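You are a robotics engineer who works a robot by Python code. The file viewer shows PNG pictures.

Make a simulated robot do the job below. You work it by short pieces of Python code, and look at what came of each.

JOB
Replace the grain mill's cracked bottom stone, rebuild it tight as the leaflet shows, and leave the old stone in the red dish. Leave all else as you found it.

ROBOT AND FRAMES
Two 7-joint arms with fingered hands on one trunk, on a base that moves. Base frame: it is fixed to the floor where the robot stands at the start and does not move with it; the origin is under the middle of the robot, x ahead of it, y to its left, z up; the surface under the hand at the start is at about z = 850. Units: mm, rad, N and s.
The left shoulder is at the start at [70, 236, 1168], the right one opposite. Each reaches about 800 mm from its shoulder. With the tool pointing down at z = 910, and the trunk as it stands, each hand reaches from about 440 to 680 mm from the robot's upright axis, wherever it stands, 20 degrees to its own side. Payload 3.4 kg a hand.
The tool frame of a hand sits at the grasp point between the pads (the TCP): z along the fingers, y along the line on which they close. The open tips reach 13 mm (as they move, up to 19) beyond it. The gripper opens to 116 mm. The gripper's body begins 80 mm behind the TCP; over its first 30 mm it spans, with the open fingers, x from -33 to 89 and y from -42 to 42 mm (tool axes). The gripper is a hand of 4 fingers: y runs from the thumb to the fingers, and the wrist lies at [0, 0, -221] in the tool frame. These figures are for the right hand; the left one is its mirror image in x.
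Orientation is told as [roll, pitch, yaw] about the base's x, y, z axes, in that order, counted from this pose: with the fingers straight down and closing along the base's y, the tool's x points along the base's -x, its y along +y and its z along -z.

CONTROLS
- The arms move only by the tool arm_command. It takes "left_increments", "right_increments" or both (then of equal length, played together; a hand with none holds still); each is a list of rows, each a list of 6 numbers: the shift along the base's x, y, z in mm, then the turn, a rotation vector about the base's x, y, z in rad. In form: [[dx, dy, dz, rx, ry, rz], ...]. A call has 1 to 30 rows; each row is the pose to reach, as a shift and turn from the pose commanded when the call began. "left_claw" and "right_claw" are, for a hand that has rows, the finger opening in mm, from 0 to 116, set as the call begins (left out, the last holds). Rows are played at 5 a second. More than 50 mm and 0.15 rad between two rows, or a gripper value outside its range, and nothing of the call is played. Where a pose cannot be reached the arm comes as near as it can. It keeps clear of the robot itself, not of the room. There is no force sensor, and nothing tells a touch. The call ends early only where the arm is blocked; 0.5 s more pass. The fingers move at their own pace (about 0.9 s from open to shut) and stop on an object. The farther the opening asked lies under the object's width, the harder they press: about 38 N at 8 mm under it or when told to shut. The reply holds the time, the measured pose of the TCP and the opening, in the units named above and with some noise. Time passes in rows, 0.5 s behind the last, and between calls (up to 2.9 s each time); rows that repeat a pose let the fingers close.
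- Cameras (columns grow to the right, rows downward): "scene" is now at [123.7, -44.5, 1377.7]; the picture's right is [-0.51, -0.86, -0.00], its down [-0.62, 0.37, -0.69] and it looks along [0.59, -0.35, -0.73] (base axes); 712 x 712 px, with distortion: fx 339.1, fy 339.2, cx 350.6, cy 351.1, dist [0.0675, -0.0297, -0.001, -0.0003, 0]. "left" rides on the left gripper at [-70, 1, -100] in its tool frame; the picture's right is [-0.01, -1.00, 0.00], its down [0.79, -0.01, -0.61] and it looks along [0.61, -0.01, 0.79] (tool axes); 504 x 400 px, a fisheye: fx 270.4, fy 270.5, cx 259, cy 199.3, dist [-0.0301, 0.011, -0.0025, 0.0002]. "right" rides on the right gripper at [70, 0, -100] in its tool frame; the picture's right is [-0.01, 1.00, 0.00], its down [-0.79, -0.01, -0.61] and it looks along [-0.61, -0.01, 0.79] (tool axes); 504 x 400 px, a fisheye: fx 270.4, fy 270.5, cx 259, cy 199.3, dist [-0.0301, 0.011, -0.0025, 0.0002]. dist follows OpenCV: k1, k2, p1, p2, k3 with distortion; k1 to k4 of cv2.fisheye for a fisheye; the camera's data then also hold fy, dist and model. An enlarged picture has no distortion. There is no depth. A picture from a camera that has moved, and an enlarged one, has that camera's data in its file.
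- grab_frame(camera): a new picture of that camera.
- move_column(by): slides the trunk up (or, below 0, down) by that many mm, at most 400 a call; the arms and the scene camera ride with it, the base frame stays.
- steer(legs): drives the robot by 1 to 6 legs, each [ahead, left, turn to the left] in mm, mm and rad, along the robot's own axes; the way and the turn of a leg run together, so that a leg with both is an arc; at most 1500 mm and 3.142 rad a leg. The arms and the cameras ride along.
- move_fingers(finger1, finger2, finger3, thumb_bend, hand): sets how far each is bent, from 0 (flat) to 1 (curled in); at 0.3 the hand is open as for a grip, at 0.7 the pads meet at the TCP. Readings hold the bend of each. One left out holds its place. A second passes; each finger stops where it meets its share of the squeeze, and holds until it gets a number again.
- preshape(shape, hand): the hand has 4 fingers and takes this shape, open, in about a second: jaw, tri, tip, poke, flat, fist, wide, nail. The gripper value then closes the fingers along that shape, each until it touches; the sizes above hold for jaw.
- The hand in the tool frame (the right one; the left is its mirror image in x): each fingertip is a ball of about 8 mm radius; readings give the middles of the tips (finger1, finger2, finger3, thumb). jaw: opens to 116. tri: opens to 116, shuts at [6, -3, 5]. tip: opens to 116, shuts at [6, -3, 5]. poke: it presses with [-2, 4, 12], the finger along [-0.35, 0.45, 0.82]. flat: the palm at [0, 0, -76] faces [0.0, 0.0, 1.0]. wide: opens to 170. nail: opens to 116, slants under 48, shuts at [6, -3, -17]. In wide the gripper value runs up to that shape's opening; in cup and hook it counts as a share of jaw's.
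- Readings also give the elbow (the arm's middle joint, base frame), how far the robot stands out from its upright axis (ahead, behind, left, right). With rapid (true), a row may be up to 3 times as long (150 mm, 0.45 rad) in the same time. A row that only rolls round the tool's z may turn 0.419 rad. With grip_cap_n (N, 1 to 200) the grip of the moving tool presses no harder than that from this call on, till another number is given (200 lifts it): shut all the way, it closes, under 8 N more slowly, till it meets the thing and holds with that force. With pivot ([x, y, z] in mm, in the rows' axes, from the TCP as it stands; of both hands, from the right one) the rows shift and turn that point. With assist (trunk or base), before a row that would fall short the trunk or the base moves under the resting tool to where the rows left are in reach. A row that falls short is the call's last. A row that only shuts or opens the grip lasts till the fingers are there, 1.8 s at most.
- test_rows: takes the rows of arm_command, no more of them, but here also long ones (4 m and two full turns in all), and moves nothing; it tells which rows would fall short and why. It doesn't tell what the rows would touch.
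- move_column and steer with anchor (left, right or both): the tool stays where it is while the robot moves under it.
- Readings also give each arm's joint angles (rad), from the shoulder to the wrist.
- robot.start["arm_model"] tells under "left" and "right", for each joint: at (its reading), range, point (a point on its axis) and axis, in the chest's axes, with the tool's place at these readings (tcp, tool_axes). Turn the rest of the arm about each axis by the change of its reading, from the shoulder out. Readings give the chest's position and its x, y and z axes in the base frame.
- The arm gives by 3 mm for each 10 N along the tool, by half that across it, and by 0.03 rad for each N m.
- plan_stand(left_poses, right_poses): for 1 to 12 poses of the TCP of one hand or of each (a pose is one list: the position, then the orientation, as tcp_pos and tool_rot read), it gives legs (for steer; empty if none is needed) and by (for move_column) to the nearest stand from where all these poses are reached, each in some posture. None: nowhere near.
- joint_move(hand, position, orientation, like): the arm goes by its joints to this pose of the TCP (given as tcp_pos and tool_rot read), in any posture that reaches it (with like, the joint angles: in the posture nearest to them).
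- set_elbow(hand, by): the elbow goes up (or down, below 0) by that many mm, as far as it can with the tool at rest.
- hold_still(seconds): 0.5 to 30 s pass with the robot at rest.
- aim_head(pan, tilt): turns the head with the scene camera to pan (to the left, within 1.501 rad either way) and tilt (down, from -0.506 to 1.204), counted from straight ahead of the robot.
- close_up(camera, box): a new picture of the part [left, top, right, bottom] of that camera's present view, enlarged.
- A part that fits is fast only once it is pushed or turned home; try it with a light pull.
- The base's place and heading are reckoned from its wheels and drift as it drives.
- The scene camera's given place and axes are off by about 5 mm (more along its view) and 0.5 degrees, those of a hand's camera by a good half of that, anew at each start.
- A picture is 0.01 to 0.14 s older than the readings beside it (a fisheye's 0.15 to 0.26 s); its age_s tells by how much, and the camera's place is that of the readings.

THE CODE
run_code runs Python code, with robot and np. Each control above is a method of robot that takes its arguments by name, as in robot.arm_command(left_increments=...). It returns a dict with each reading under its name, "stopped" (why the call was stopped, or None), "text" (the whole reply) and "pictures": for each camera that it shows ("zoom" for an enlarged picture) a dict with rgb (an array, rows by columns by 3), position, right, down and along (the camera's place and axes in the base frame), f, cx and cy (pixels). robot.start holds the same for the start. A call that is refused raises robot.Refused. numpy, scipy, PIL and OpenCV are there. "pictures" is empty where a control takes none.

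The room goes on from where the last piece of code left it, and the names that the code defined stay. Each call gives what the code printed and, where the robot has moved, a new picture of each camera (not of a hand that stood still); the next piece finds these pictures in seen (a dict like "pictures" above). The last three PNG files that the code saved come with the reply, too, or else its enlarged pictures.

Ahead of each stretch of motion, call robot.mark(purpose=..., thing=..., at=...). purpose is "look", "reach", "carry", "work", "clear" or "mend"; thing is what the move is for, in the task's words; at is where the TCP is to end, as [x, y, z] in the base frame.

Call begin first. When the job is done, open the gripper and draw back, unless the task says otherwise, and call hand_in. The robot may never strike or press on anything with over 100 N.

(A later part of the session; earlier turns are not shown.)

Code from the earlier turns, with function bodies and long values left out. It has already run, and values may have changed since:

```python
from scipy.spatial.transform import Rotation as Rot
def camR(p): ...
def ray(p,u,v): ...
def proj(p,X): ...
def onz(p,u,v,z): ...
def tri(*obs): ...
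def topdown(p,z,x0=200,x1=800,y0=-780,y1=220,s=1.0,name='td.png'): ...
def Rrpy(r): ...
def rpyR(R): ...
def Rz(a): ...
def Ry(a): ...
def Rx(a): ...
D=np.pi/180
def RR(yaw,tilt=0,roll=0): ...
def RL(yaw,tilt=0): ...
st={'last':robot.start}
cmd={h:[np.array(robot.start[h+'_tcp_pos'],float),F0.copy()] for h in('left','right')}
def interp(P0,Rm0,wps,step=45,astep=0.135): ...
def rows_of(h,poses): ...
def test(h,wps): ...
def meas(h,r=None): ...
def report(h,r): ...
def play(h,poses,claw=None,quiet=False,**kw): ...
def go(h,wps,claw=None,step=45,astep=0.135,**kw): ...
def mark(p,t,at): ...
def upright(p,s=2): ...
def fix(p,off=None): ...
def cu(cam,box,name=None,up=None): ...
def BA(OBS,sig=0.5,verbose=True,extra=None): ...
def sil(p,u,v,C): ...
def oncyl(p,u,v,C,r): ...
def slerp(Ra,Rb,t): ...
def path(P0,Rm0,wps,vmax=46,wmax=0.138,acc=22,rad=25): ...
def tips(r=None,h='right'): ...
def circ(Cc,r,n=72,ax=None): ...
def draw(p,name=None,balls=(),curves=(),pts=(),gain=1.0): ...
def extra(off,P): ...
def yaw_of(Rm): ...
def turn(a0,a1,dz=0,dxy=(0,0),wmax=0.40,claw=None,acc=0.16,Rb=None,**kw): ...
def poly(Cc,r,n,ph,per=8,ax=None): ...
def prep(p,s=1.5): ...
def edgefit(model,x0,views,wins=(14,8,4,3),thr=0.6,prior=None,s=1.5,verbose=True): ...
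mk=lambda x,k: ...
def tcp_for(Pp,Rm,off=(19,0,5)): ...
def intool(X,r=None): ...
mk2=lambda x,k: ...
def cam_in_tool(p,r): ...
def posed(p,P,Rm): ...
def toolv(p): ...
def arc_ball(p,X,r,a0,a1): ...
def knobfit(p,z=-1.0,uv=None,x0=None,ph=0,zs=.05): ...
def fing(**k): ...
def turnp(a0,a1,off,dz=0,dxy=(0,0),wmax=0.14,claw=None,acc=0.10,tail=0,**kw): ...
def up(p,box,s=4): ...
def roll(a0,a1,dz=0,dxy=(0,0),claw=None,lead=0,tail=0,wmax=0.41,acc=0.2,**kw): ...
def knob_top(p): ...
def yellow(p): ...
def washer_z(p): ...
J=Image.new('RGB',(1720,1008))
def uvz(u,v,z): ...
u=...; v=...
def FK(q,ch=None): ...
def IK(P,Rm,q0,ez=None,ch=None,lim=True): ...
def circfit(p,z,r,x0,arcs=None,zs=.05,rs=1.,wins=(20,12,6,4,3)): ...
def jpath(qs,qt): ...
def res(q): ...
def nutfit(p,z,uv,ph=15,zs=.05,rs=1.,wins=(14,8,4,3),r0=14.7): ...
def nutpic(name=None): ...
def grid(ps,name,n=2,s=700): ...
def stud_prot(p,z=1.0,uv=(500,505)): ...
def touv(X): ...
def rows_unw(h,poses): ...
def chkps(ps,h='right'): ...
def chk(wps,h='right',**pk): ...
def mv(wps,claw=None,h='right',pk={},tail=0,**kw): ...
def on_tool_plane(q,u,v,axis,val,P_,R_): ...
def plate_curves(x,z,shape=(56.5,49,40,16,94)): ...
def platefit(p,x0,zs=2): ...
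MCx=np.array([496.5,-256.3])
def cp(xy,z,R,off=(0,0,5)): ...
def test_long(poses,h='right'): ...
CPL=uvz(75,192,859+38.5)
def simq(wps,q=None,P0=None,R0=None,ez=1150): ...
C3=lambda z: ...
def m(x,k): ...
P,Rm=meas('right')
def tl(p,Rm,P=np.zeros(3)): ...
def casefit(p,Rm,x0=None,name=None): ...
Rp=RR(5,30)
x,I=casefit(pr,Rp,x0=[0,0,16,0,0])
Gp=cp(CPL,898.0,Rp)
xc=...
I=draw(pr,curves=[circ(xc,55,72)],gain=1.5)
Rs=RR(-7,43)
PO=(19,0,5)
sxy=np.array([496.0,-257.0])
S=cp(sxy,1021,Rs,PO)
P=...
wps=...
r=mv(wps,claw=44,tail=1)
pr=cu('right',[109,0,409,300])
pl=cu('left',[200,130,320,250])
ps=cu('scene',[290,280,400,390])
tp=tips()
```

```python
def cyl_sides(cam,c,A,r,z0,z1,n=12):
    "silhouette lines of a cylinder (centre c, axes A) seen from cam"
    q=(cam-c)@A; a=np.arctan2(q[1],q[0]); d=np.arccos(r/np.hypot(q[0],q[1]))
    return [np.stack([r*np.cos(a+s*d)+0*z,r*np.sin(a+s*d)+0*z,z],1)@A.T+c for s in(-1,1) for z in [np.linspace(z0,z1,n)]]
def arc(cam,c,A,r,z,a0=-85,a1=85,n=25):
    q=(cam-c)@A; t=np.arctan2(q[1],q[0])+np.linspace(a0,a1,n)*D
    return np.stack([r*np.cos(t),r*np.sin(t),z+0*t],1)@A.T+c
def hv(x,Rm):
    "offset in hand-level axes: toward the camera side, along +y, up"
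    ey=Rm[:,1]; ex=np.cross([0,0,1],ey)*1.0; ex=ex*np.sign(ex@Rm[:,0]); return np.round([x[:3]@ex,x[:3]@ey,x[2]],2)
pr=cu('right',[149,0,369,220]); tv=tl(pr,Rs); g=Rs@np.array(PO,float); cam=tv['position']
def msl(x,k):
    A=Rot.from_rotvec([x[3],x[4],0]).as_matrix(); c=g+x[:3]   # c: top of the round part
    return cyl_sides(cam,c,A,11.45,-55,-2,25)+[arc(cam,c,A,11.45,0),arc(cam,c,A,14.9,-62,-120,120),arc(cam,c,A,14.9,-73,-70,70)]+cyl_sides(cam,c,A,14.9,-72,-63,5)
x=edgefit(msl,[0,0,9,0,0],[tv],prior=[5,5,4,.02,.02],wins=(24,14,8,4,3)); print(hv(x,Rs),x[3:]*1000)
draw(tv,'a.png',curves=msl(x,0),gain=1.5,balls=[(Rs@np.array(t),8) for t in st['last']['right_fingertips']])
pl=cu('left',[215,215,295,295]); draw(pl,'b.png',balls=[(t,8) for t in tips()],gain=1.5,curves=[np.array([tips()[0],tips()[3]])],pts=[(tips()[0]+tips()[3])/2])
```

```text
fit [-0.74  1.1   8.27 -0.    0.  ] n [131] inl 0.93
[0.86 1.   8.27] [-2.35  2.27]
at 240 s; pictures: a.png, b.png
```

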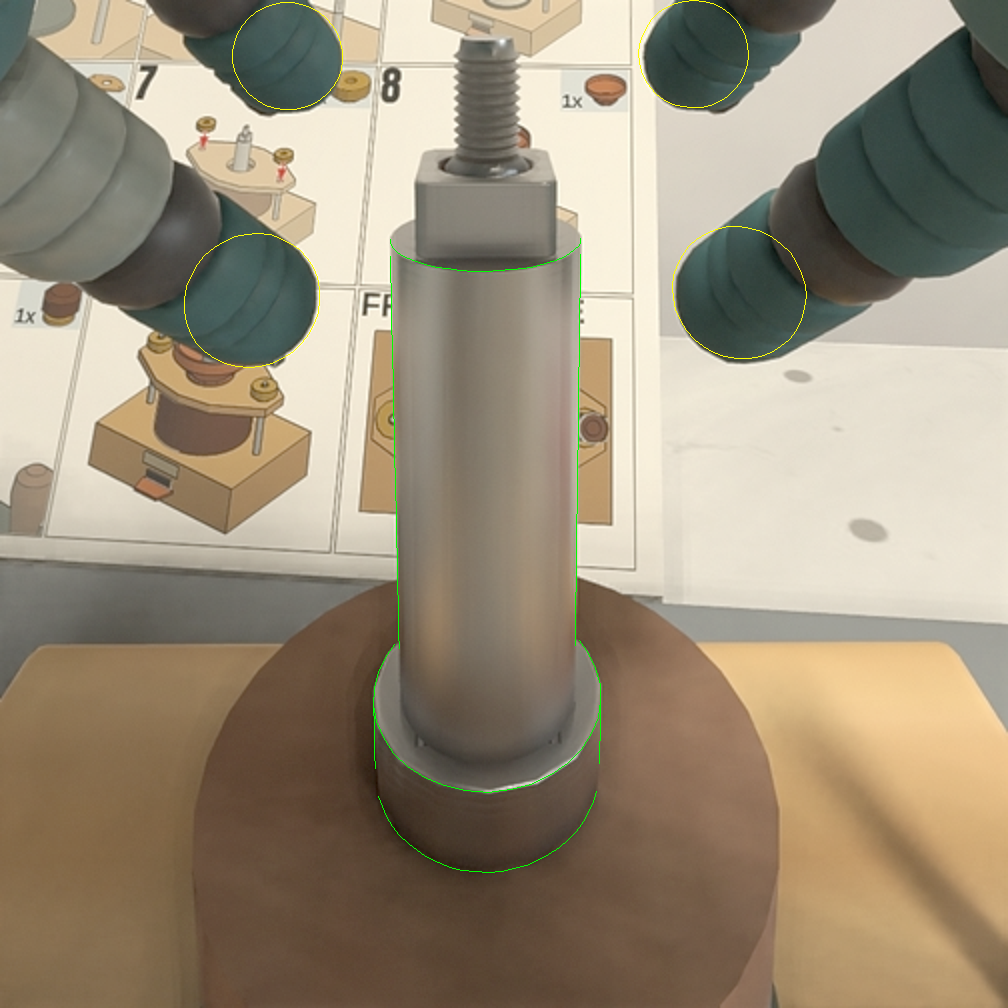

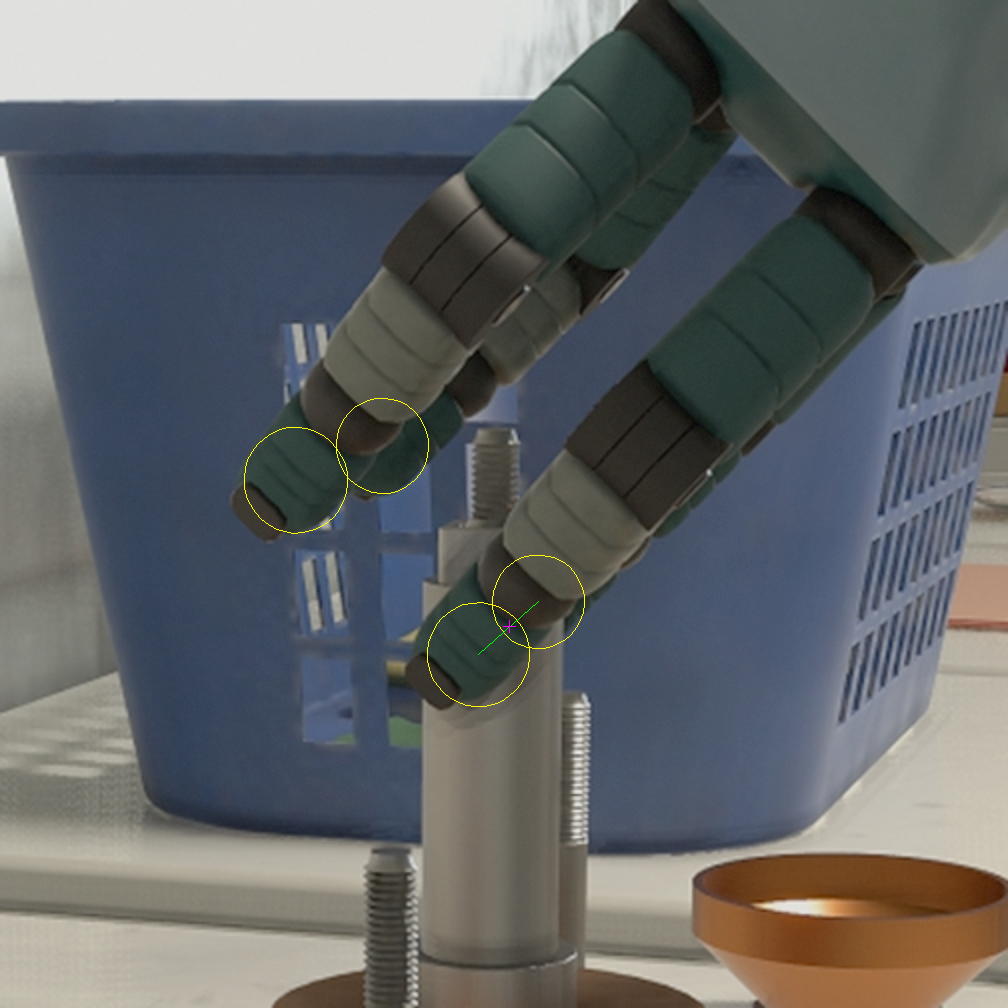

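```python
u,v=proj(fix(robot.grab_frame(camera='left')['pictures']['left']),tips().mean(0))[0]
pl=cu('left',[u-32,v-38,u+22,v+16]); I=draw(pl,balls=[(t,8) for t in tips()],gain=2.0,pts=[(tips()[0]+tips()[3])/2]); J=draw(pl,gain=2.0)
grid([I,J],'a.png',s=900)
print(fix(pl)['position'])
def mst(x,k): 
    c=np.array([x[0],x[1],0]); cam=fix(plb)['position']
    return cyl_sides(cam,c,np.eye(3),x[2],975,1005,15)
plb=cu('left',[225,190,295,260])
xs=edgefit(mst,[496,-257,11.5],[plb],prior=[5,.05,1],wins=(14,8,4,3)); draw(plb,'b.png',curves=mst(xs,0),gain=1.6)
P,Rm=meas('right'); print(P+Rm@PO)
```

```text
Traceback (most recent call last):
  File "code103", line 1, in <module>
    u,v=proj(fix(robot.grab_frame(camera='left')['pictures']['left']),tips().mean(0))[0]
             ~~~^^^^^^^^^^^^^^^^^^^^^^^^^^^^^^^^^^^^^^^^^^^^^^^^^^^^^
  File "code9", line 10, in fix
    o=OFF[p['cam']] if off is None else off
          ~^^^^^^^
KeyError: 'cam'
at 240 s; pictures: none, as the robot has not moved
```

```python
def gf(cam):
    p=robot.grab_frame(camera=cam)['pictures'][cam]; p['cam']=cam; return p
def cuat(cam,X,half,name=None):
    p=gf(cam); u,v=proj(fix(p),X)[0]; H,W=p['rgb'].shape[:2]
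    u=np.clip(u,half,W-half); v=np.clip(v,half,H-half)
    return cu(cam,[u-half,v-half,u+half,v+half],name)
pl=cuat('left',tips()[0],24); I=draw(pl,balls=[(t,8) for t in tips()],gain=2.0,pts=[(tips()[0]+tips()[3])/2]); J=draw(pl,gain=2.0)
grid([I,J],'a.png',s=900)
print(fix(pl)['position'])
plb=cuat('left',[496,-257,990],35)
def mst(x,k): 
    c=np.array([x[0],x[1],0]); cam=fix(plb)['position']
    return cyl_sides(cam,c,np.eye(3),x[2],990,1008,15)
xs=edgefit(mst,[496,-257,11.5],[plb],prior=[5,.05,1],wins=(14,8,4,3)); draw(plb,'b.png',curves=mst(xs,0),gain=1.6)
P,Rm=meas('right'); print(P+Rm@PO)
```

```text
[ 465.72  268.71 1094.52]
fit [ 495.91 -257.     10.44] n [28] inl 0.81
[ 496.46 -257.56 1021.3 ]
at 240 s; pictures: a.png, b.png
```

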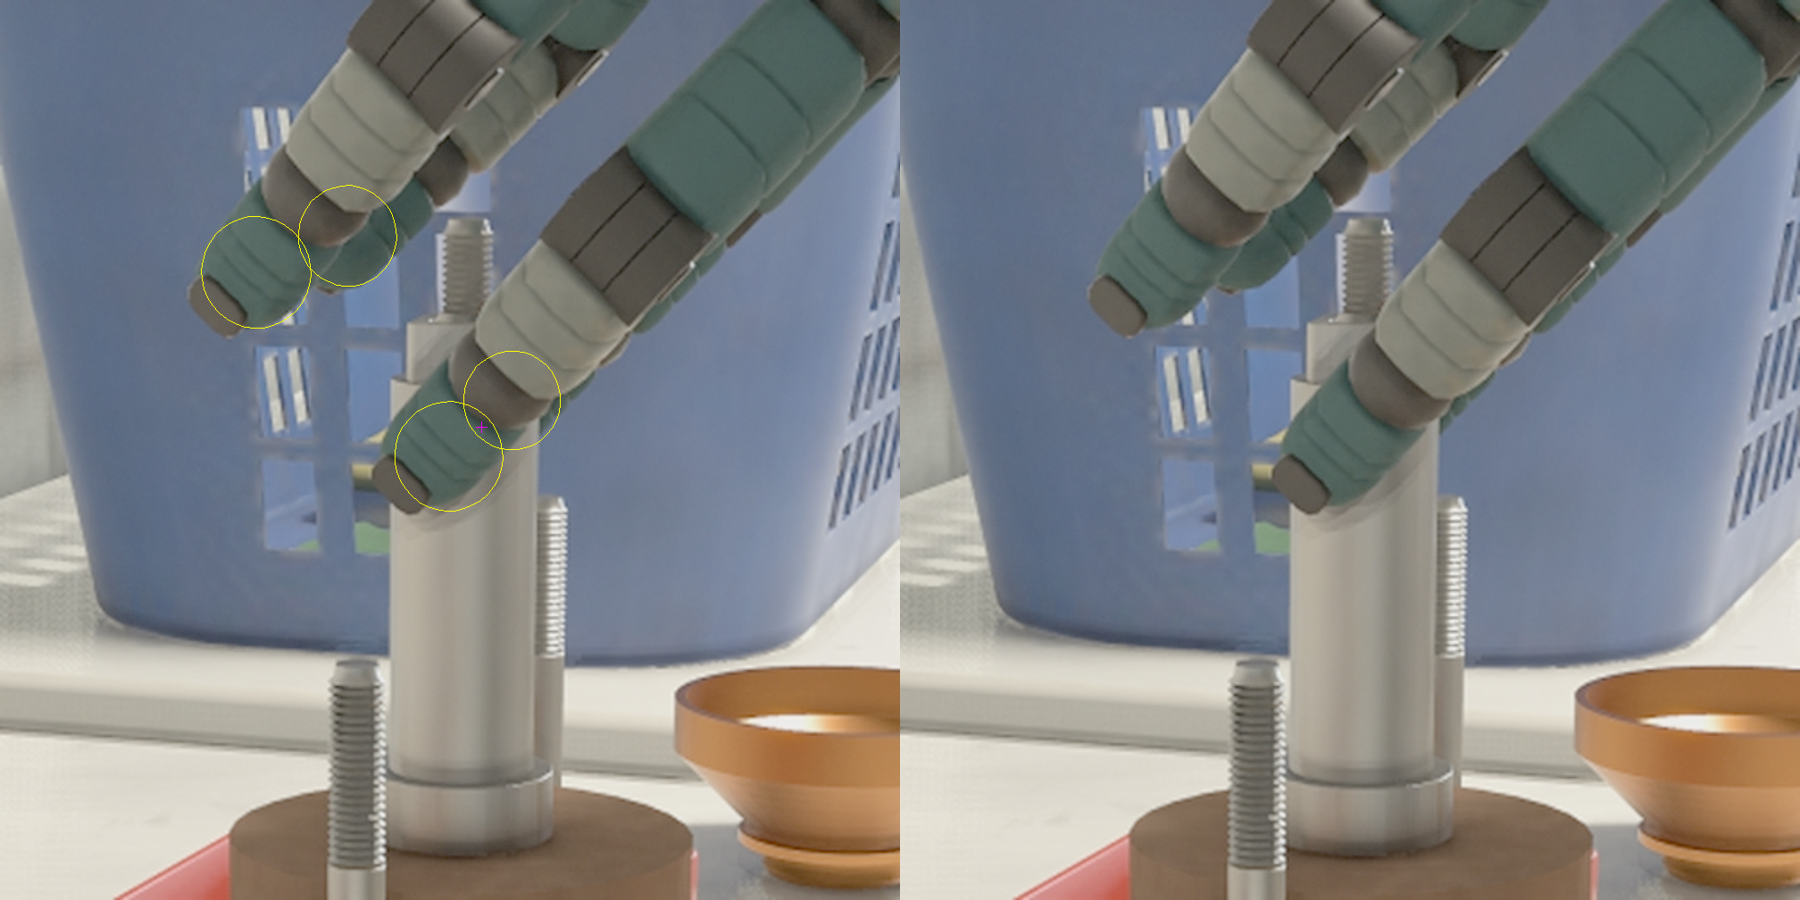

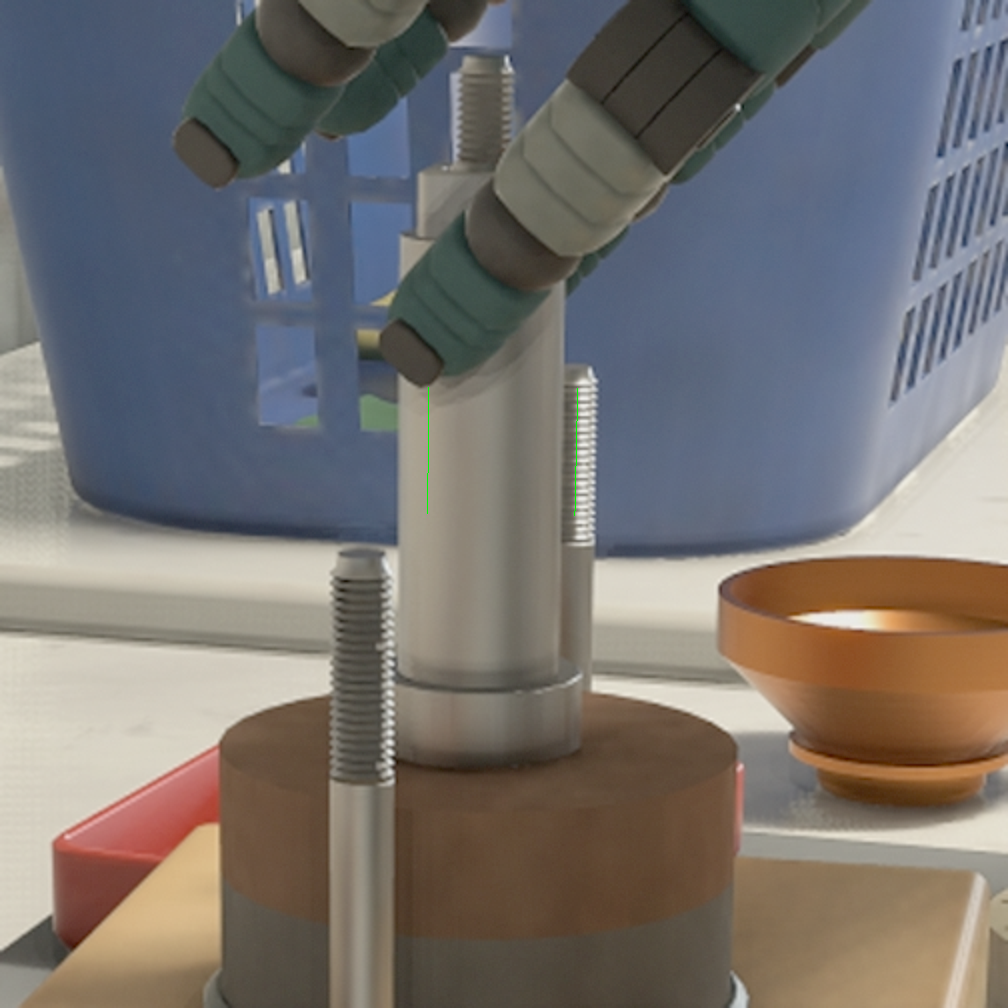

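```python
ex=np.array([-np.cos(-7*D),-np.sin(-7*D),0]); ey=Rs[:,1].copy()
S=S+0.4*ex+1.0*ey
r=play('right',[(S,Rs)]*2,claw=8,grip_cap_n=14); print(r['right_fingertips'])
def sleevefit(Rm,x0=(0,0,9,0,0),name=None,box=(149,0,369,220),wins=(24,14,8,4,3)):
    pr=cu('right',list(box)); tv=tl(pr,Rm); g=Rm@np.array(PO,float); cam=tv['position']
    def m(x,k):
        A=Rot.from_rotvec([x[3],x[4],0]).as_matrix(); c=g+x[:3]
        return cyl_sides(cam,c,A,11.45,-55,-20,20)+[arc(cam,c,A,11.45,0,-60,60),arc(cam,c,A,14.9,-62,-120,120),arc(cam,c,A,14.9,-73,-70,70)]+cyl_sides(cam,c,A,14.9,-72,-63,5)
    x=edgefit(m,x0,[tv],prior=[5,5,4,.05,.05],wins=wins,verbose=False)
    A=Rot.from_rotvec([x[3],x[4],0]).as_matrix()
    print('top',hv(x,Rm),'bottom',hv(x[:3]+A@[0,0,-73],Rm),'tilt mrad',(x[3:]*1000).round(1))
    return x,draw(tv,name,curves=m(x,0),gain=1.5)
xs,I=sleevefit(Rs)
pl=cuat('left',[496,-257,1010],50)
grid([I,pl],'a.png',s=900)
```

```text
right t=240.7 cmd [ 506.13 -257.24 1037.61] err [ 1.27 -1.16  0.29] rot err mrad [-1.  5.  2.] w 18.3 bend [0.64, 0.72, 0.72, 0.63] j7 2.841 stopped None
[[18.4, 16.9, 3.9], [-18.8, 6.6, 0.4], [-18.9, -7.4, -0.4], [18.7, -16.2, 4.3]]
top [1.45 0.11 8.67] bottom [  1.19  -0.11 -64.32] tilt mrad [-3.5 -3.1]
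at 241 s; pictures: scene, right, a.png
```

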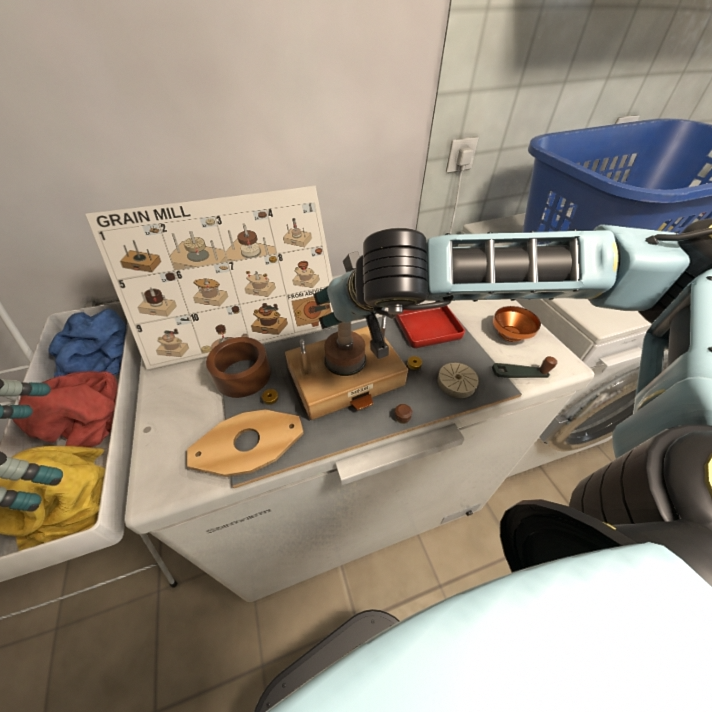

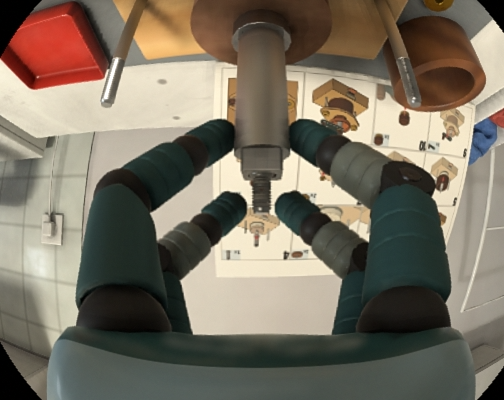

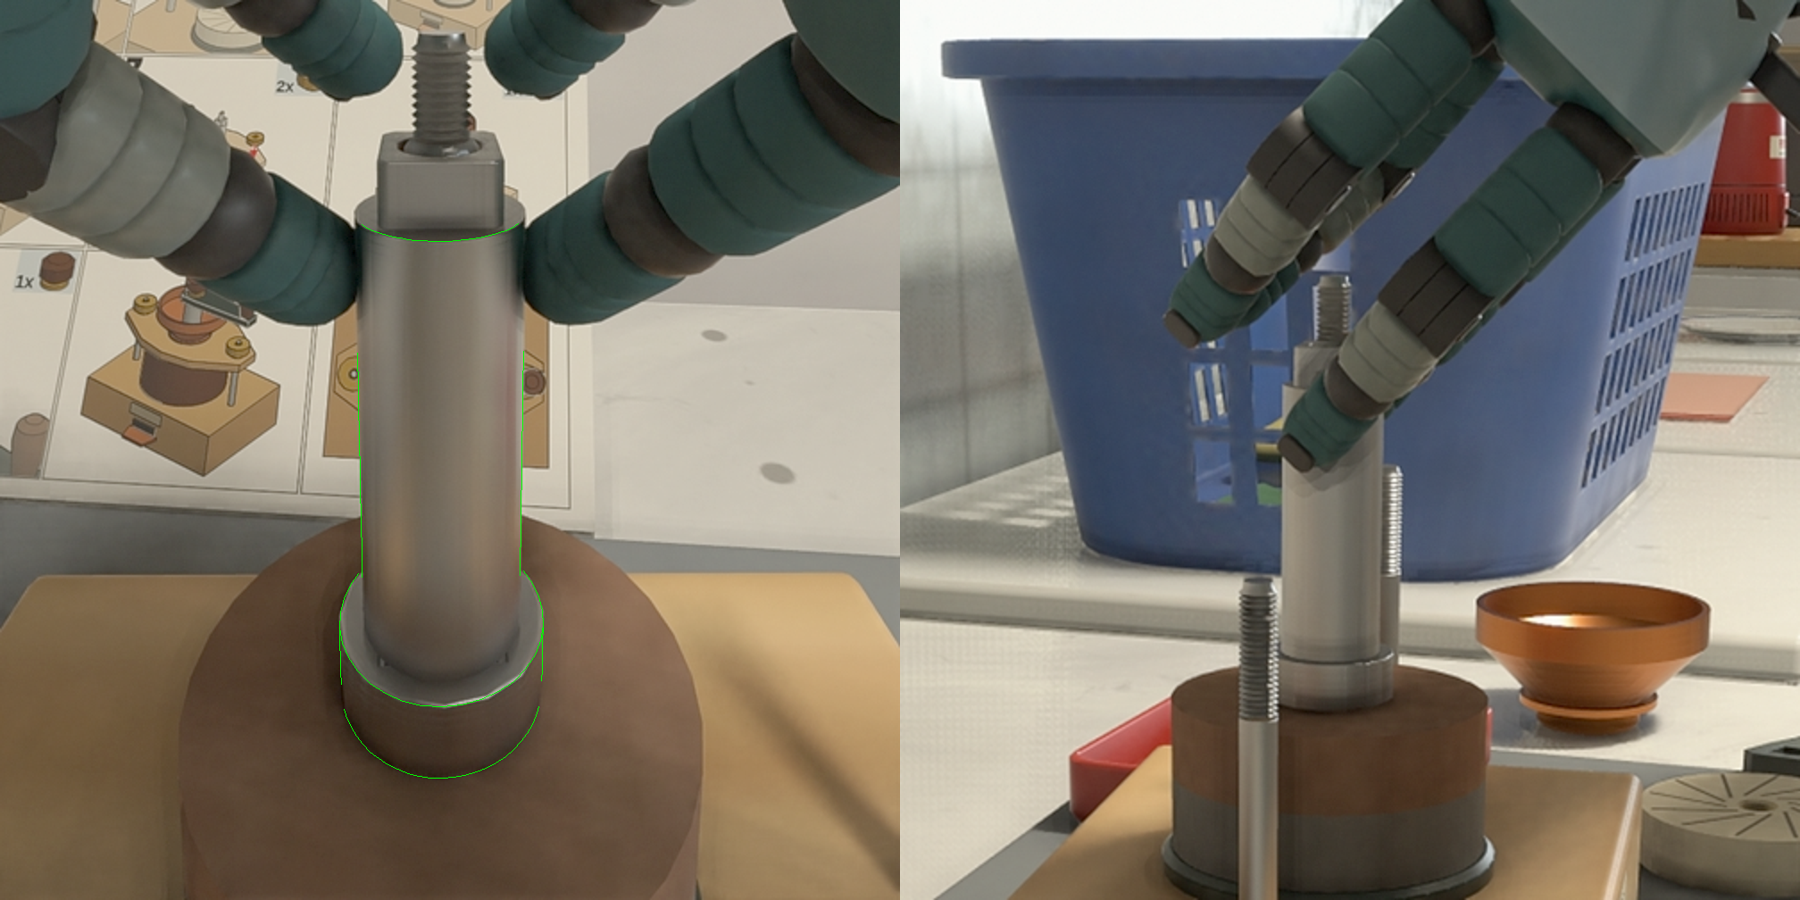

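```python
SLEEVE_ON=(S.copy(),Rs.copy(),xs.copy())
SPL=uvz(62,-138,859+64.3); Rq=RR(33,43)
mark('carry','drive sleeve',cp(SPL,SPL[2],Rq,PO))
r=mv([(S+[0,0,30],Rs,8)],tail=1); print(r['right_fingertips'])
xs,I=sleevefit(Rs,xs)
pl=cuat('left',[496,-257,1000],50)
ph=cu('right',[200,0,320,120])
ps=cuat('scene',[496,-257,960],35)
grid([I,pl,ph,ps],'a.png',s=800)
```

```text
right t=241.9 cmd [ 506.13 -257.24 1067.61] err [ 0.37 -1.56 -1.01] rot err mrad [-0.  3.  1.] w 17.8 bend [0.64, 0.72, 0.72, 0.63] j7 2.798 stopped None
[[18.4, 16.9, 3.9], [-19.8, 5.3, -0.1], [-18.7, -6.0, -0.2], [18.7, -16.2, 4.3]]
top [2.83 0.1  9.93] bottom [ -0.29  -0.5  -63.01] tilt mrad [-13.3 -41.5]
at 242 s; pictures: scene, right, a.png
```

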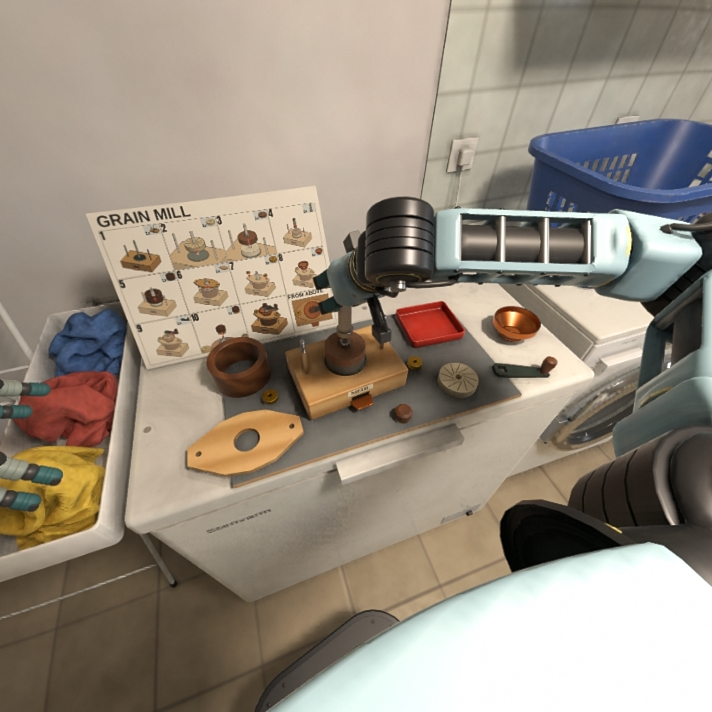

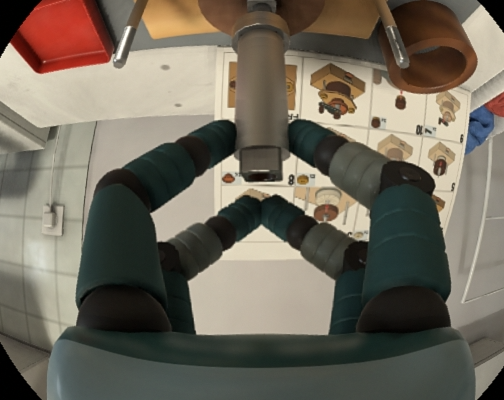

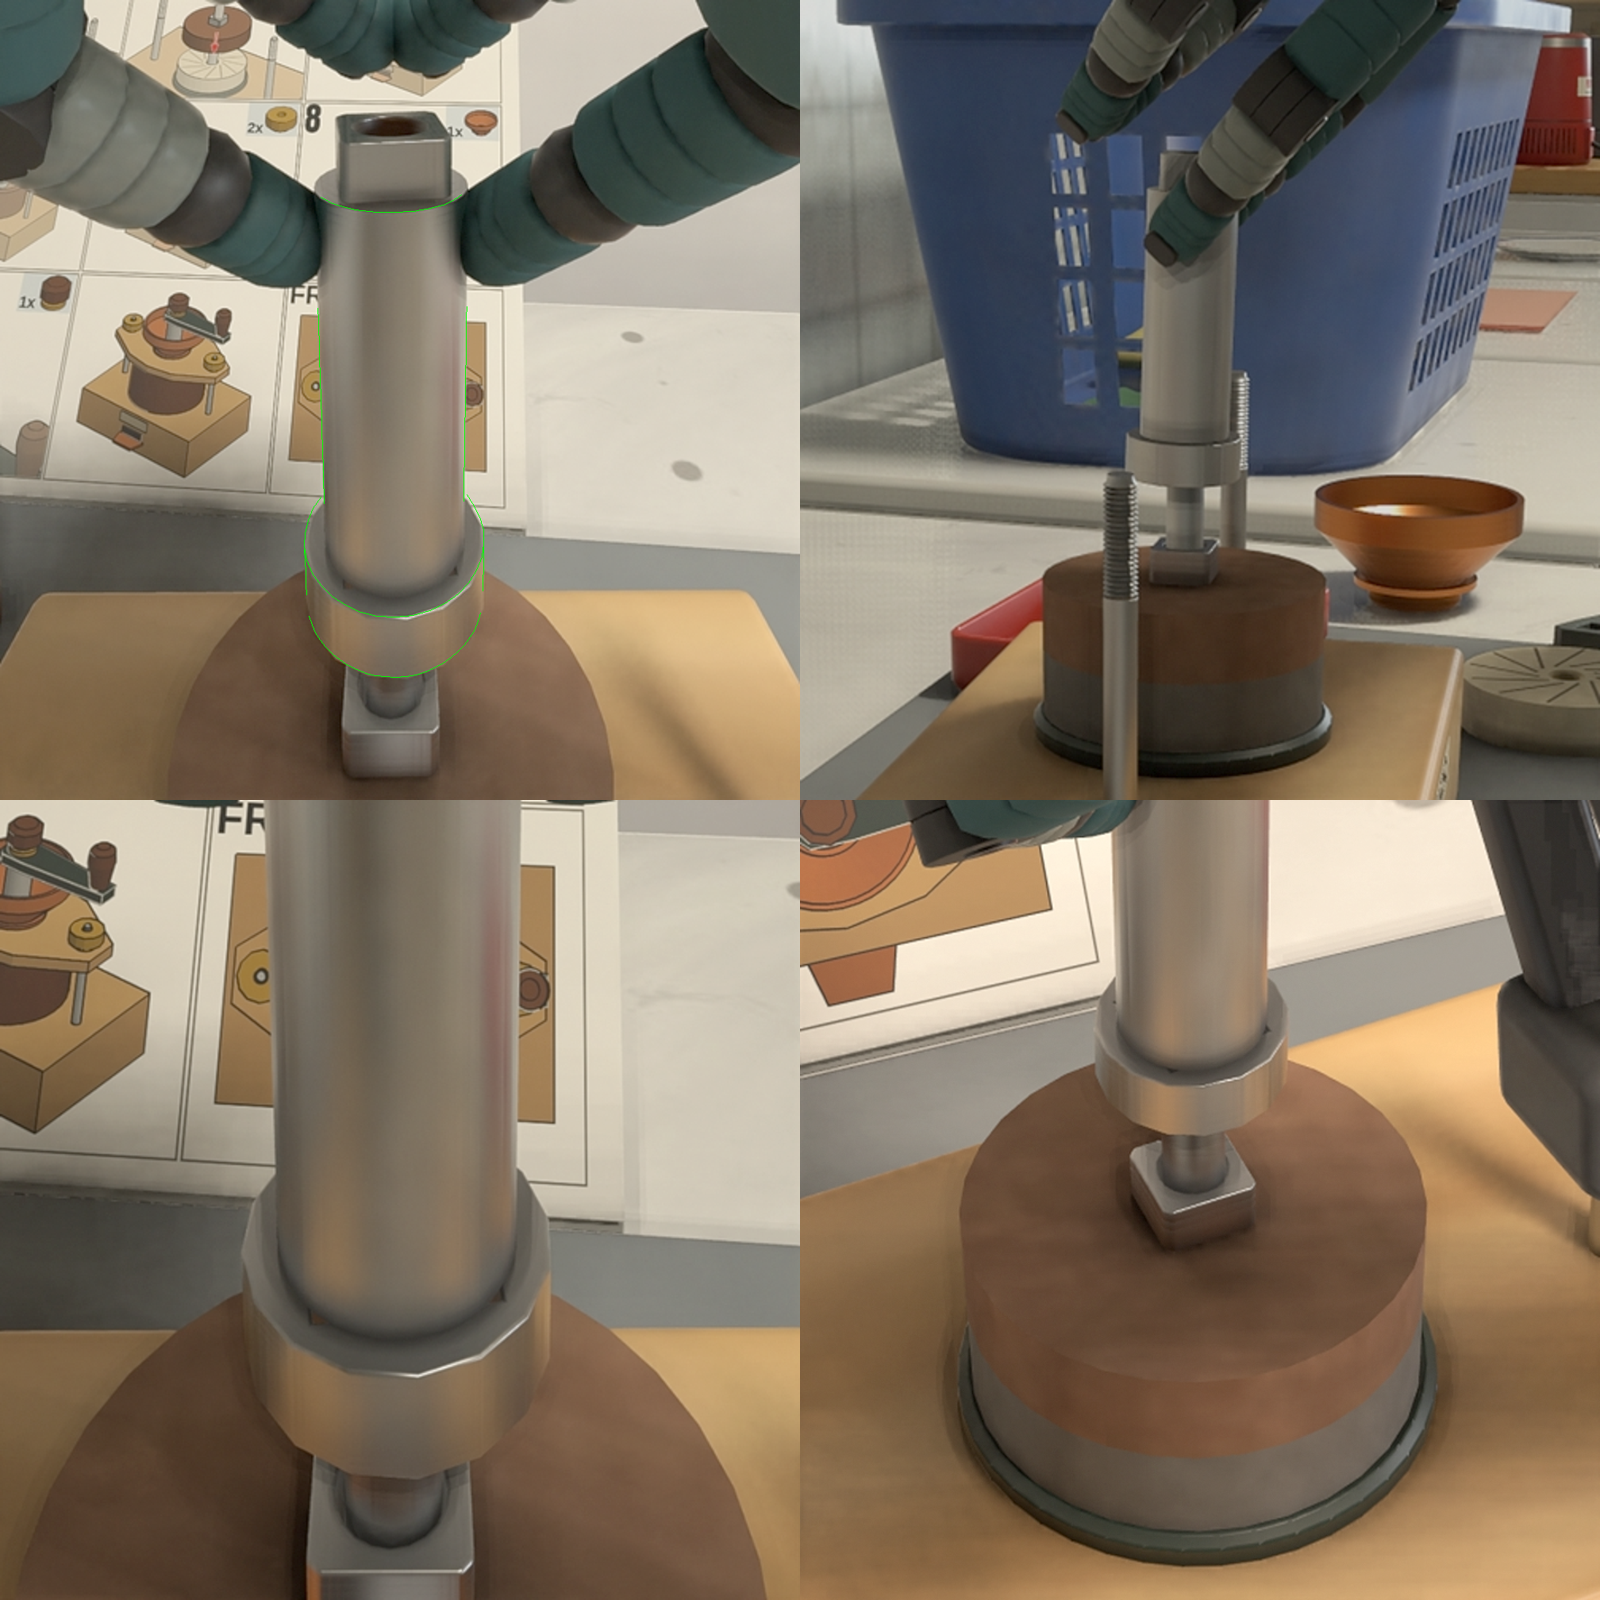

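```python
Sq=cp(SPL,SPL[2],Rq,PO)
wps=[(S+[0.6,0,96],Rs,13,3),(S+[0.6,0,122],Rs,25,12),(cp((518,-355),1128,RR(22,43),PO),RR(22,43),None,40),(Sq+[0,0,150],Rq,None,40),(Sq+[0,0,30],Rq),(Sq+[0,0,8],Rq,12)]
for P,R in path(cmd['right'][0],cmd['right'][1],wps):
    g=P+R@PO; print(np.round(g),'bottom',round(g[2]-64.3),'d axis',round(np.linalg.norm(g[:2]-MCx)),'d Rpost',round(np.linalg.norm(g[:2]-[486.4,-333.5])))
r=mv(wps,tail=1); print(r['right_fingertips'])
xs,I=sleevefit(Rq,xs)
ps=cuat('scene',SPL-[0,0,30],45); pr=cu('right',[59,0,459,400]); pl=cuat('left',SPL,50)
grid([I,pr,ps,pl],'a.png',s=800)
```

```text
[ 496. -256. 1062.] bottom 998 d axis 1 d Rpost 78
[ 496. -256. 1075.] bottom 1010 d axis 1 d Rpost 78
[ 496. -256. 1087.] bottom 1023 d axis 1 d Rpost 78
[ 496. -256. 1100.] bottom 1036 d axis 0 d Rpost 78
[ 496. -256. 1113.] bottom 1049 d axis 0 d Rpost 78
[ 496. -256. 1134.] bottom 1069 d axis 0 d Rpost 78
[ 500. -276. 1140.] bottom 1076 d axis 20 d Rpost 59
[ 506. -302. 1136.] bottom 1072 d axis 47 d Rpost 37
[ 512. -329. 1132.] bottom 1068 d axis 74 d Rpost 26
[ 518. -357. 1121.] bottom 1057 d axis 103 d Rpost 39
[ 524. -386. 1090.] bottom 1025 d axis 132 d Rpost 65
[ 527. -400. 1047.] bottom 983 d axis 147 d Rpost 78
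[ 527. -401. 1002.] bottom 938 d axis 148 d Rpost 79
[ 527. -401.  962.] bottom 897 d axis 148 d Rpost 79
[ 527. -401.  941.] bottom 877 d axis 148 d Rpost 79
[ 527. -401.  931.] bottom 867 d axis 148 d Rpost 79
right t=246.0 cmd [ 536.25 -394.86  947.91] err [ 0.45 -0.54 -0.21] rot err mrad [ 4.  2. -1.] w 17.8 bend [0.65, 0.72, 0.72, 0.63] j7 0.956 stopped None
[[19.8, 15.8, 4.1], [-19.8, 5.3, -0.1], [-18.7, -6.0, -0.2], [18.7, -16.2, 4.3]]
top [2.74 0.22 9.69] bottom [  1.92  -0.61 -63.3 ] tilt mrad [ -3.5 -15.7]
at 246 s; pictures: scene, right, a.png
```

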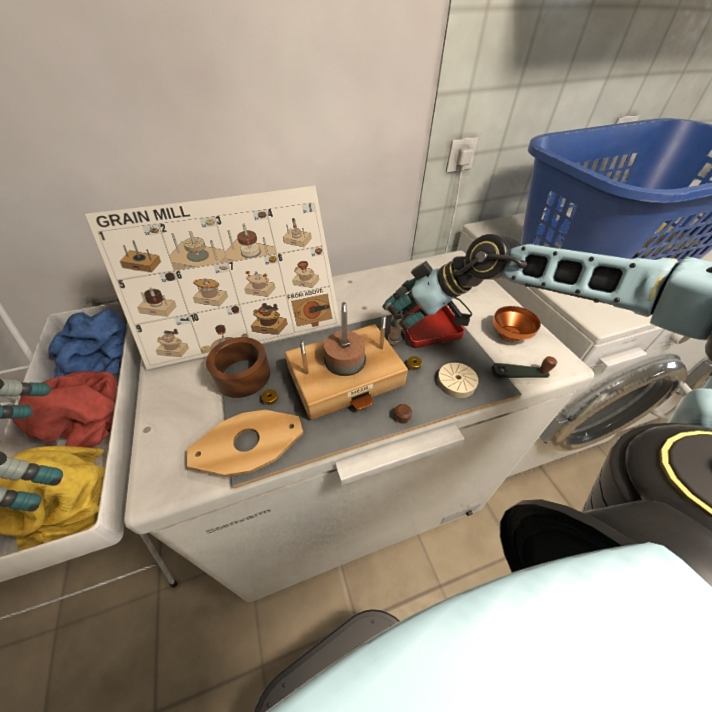

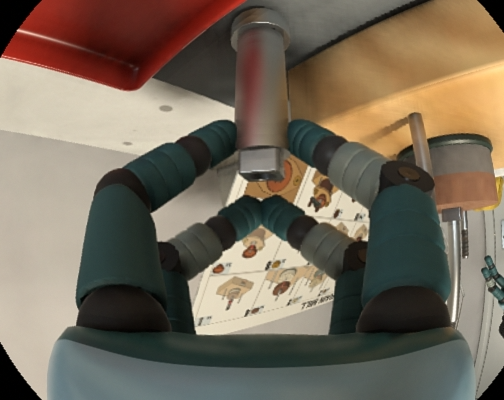

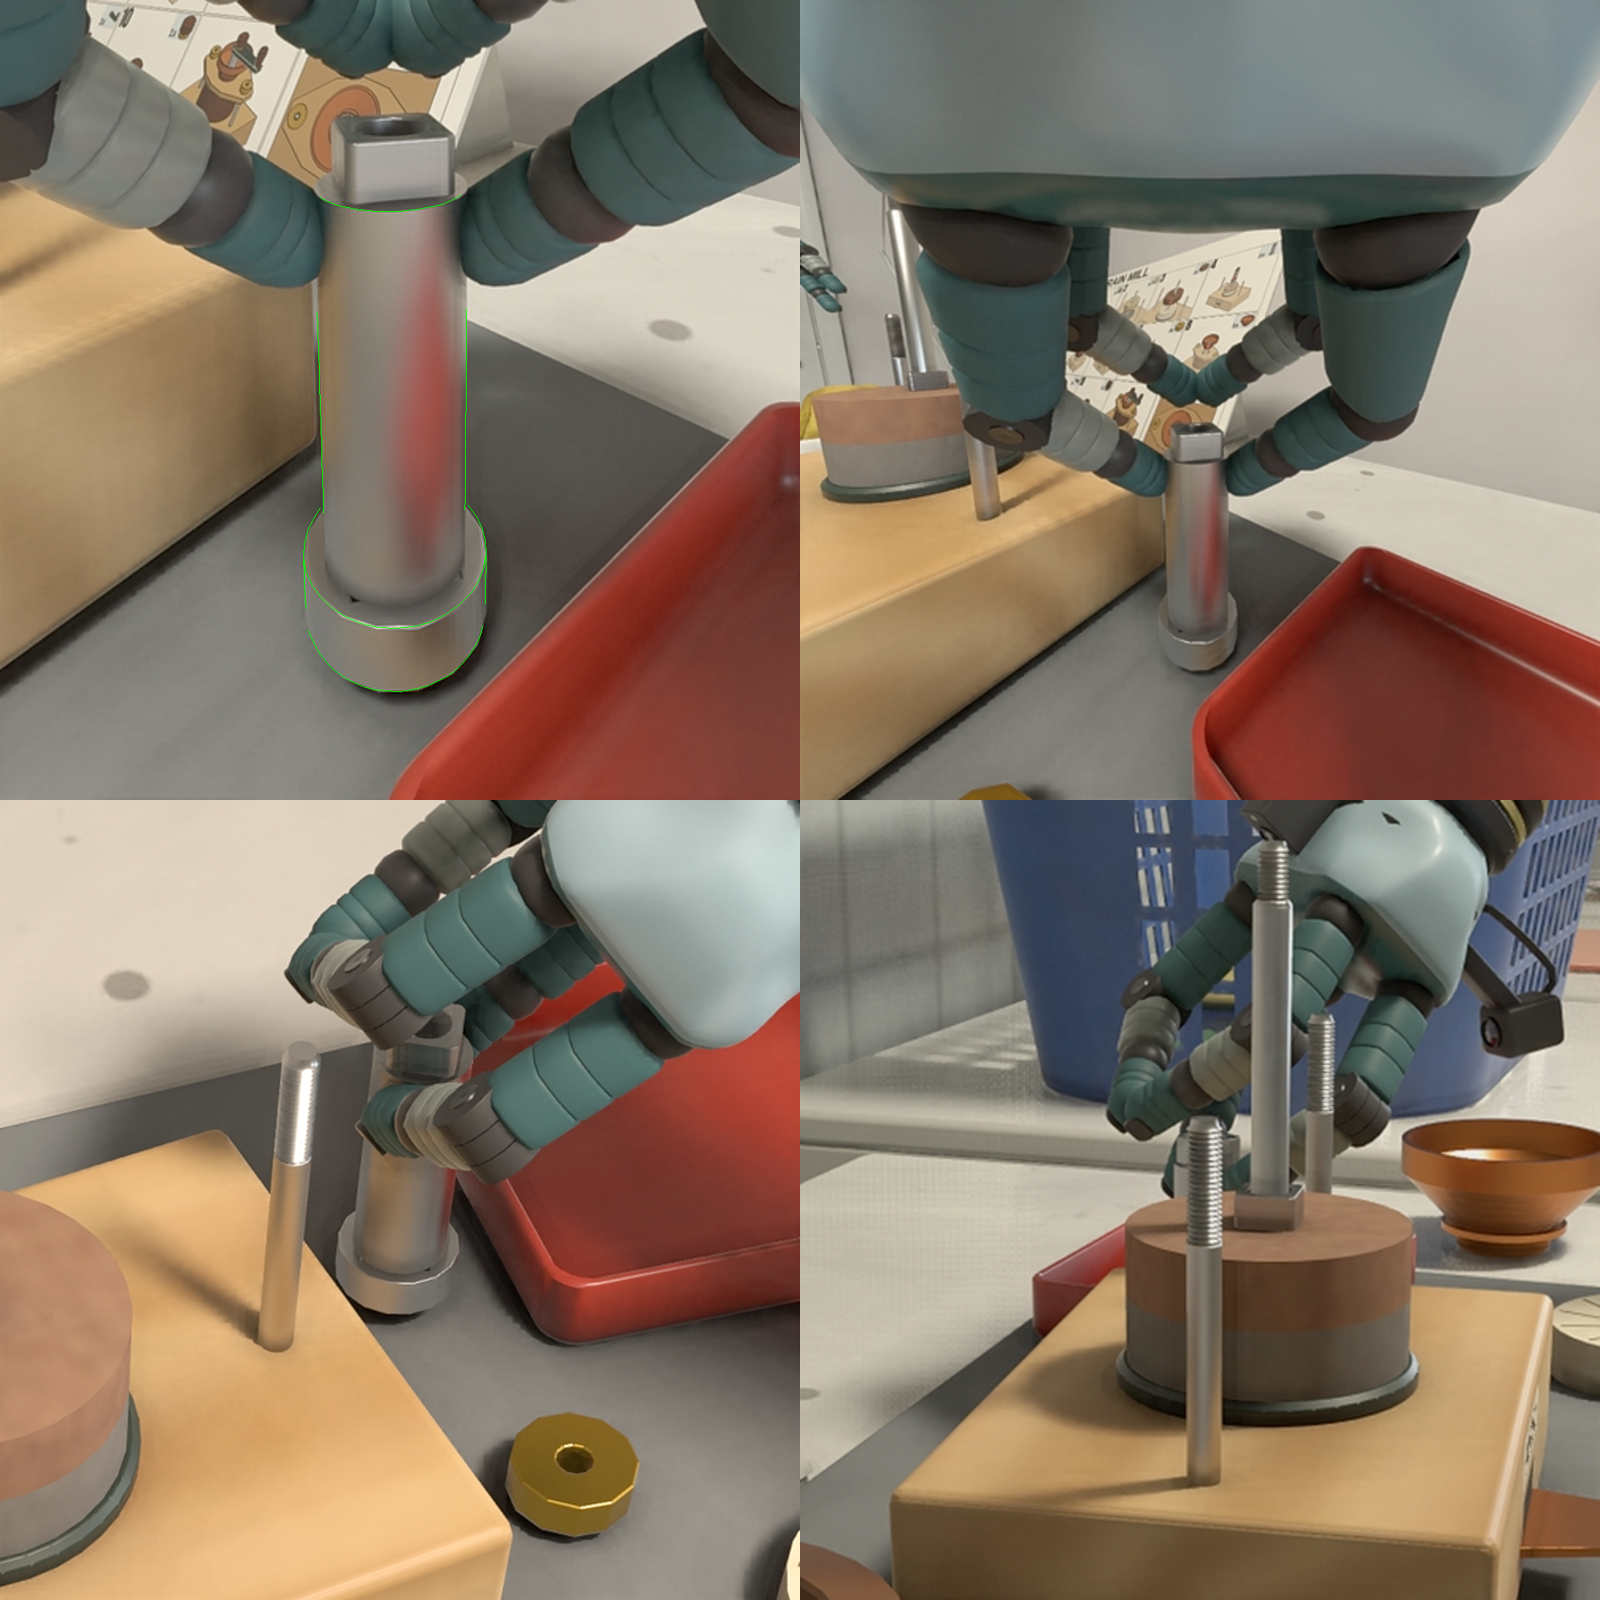

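```python
Sq=cmd['right'][0]+[0,0,-9.2]
mark('carry','drive sleeve',Sq)
r=mv([(Sq,Rq,5)],tail=1)
xs,I0=sleevefit(Rq,xs)
SLEEVE_DOWN=(Sq.copy(),Rq.copy())
mark('clear','drive sleeve',Sq+[0,0,40])
ps=[(Sq,Rq)]*2+path(Sq,Rq,[(Sq+[0,0,40],Rq,25)])
r=play('right',ps+[ps[-1]],claw=50)
pr=cu('right',[149,0,369,220]); ps=cuat('scene',SPL-[0,0,30],45)
grid([I0,pr,ps],'a.png',s=700)
```

```text
right t=247.1 cmd [ 536.25 -394.86  938.71] err [0.75 0.56 1.89] rot err mrad [ 4.  2. -1.] w 17.8 bend [0.65, 0.72, 0.72, 0.63] j7 0.941 stopped None
top [2.65 0.21 9.82] bottom [  2.08  -0.52 -63.17] tilt mrad [ -4.1 -12. ]
right t=249.4 cmd [ 536.25 -394.86  978.71] err [0.95 0.66 2.19] rot err mrad [ 4.  2. -1.] w 49.7 bend [0.53, 0.53, 0.53, 0.52] j7 1.016 stopped None
at 249 s; pictures: scene, right, a.png
```

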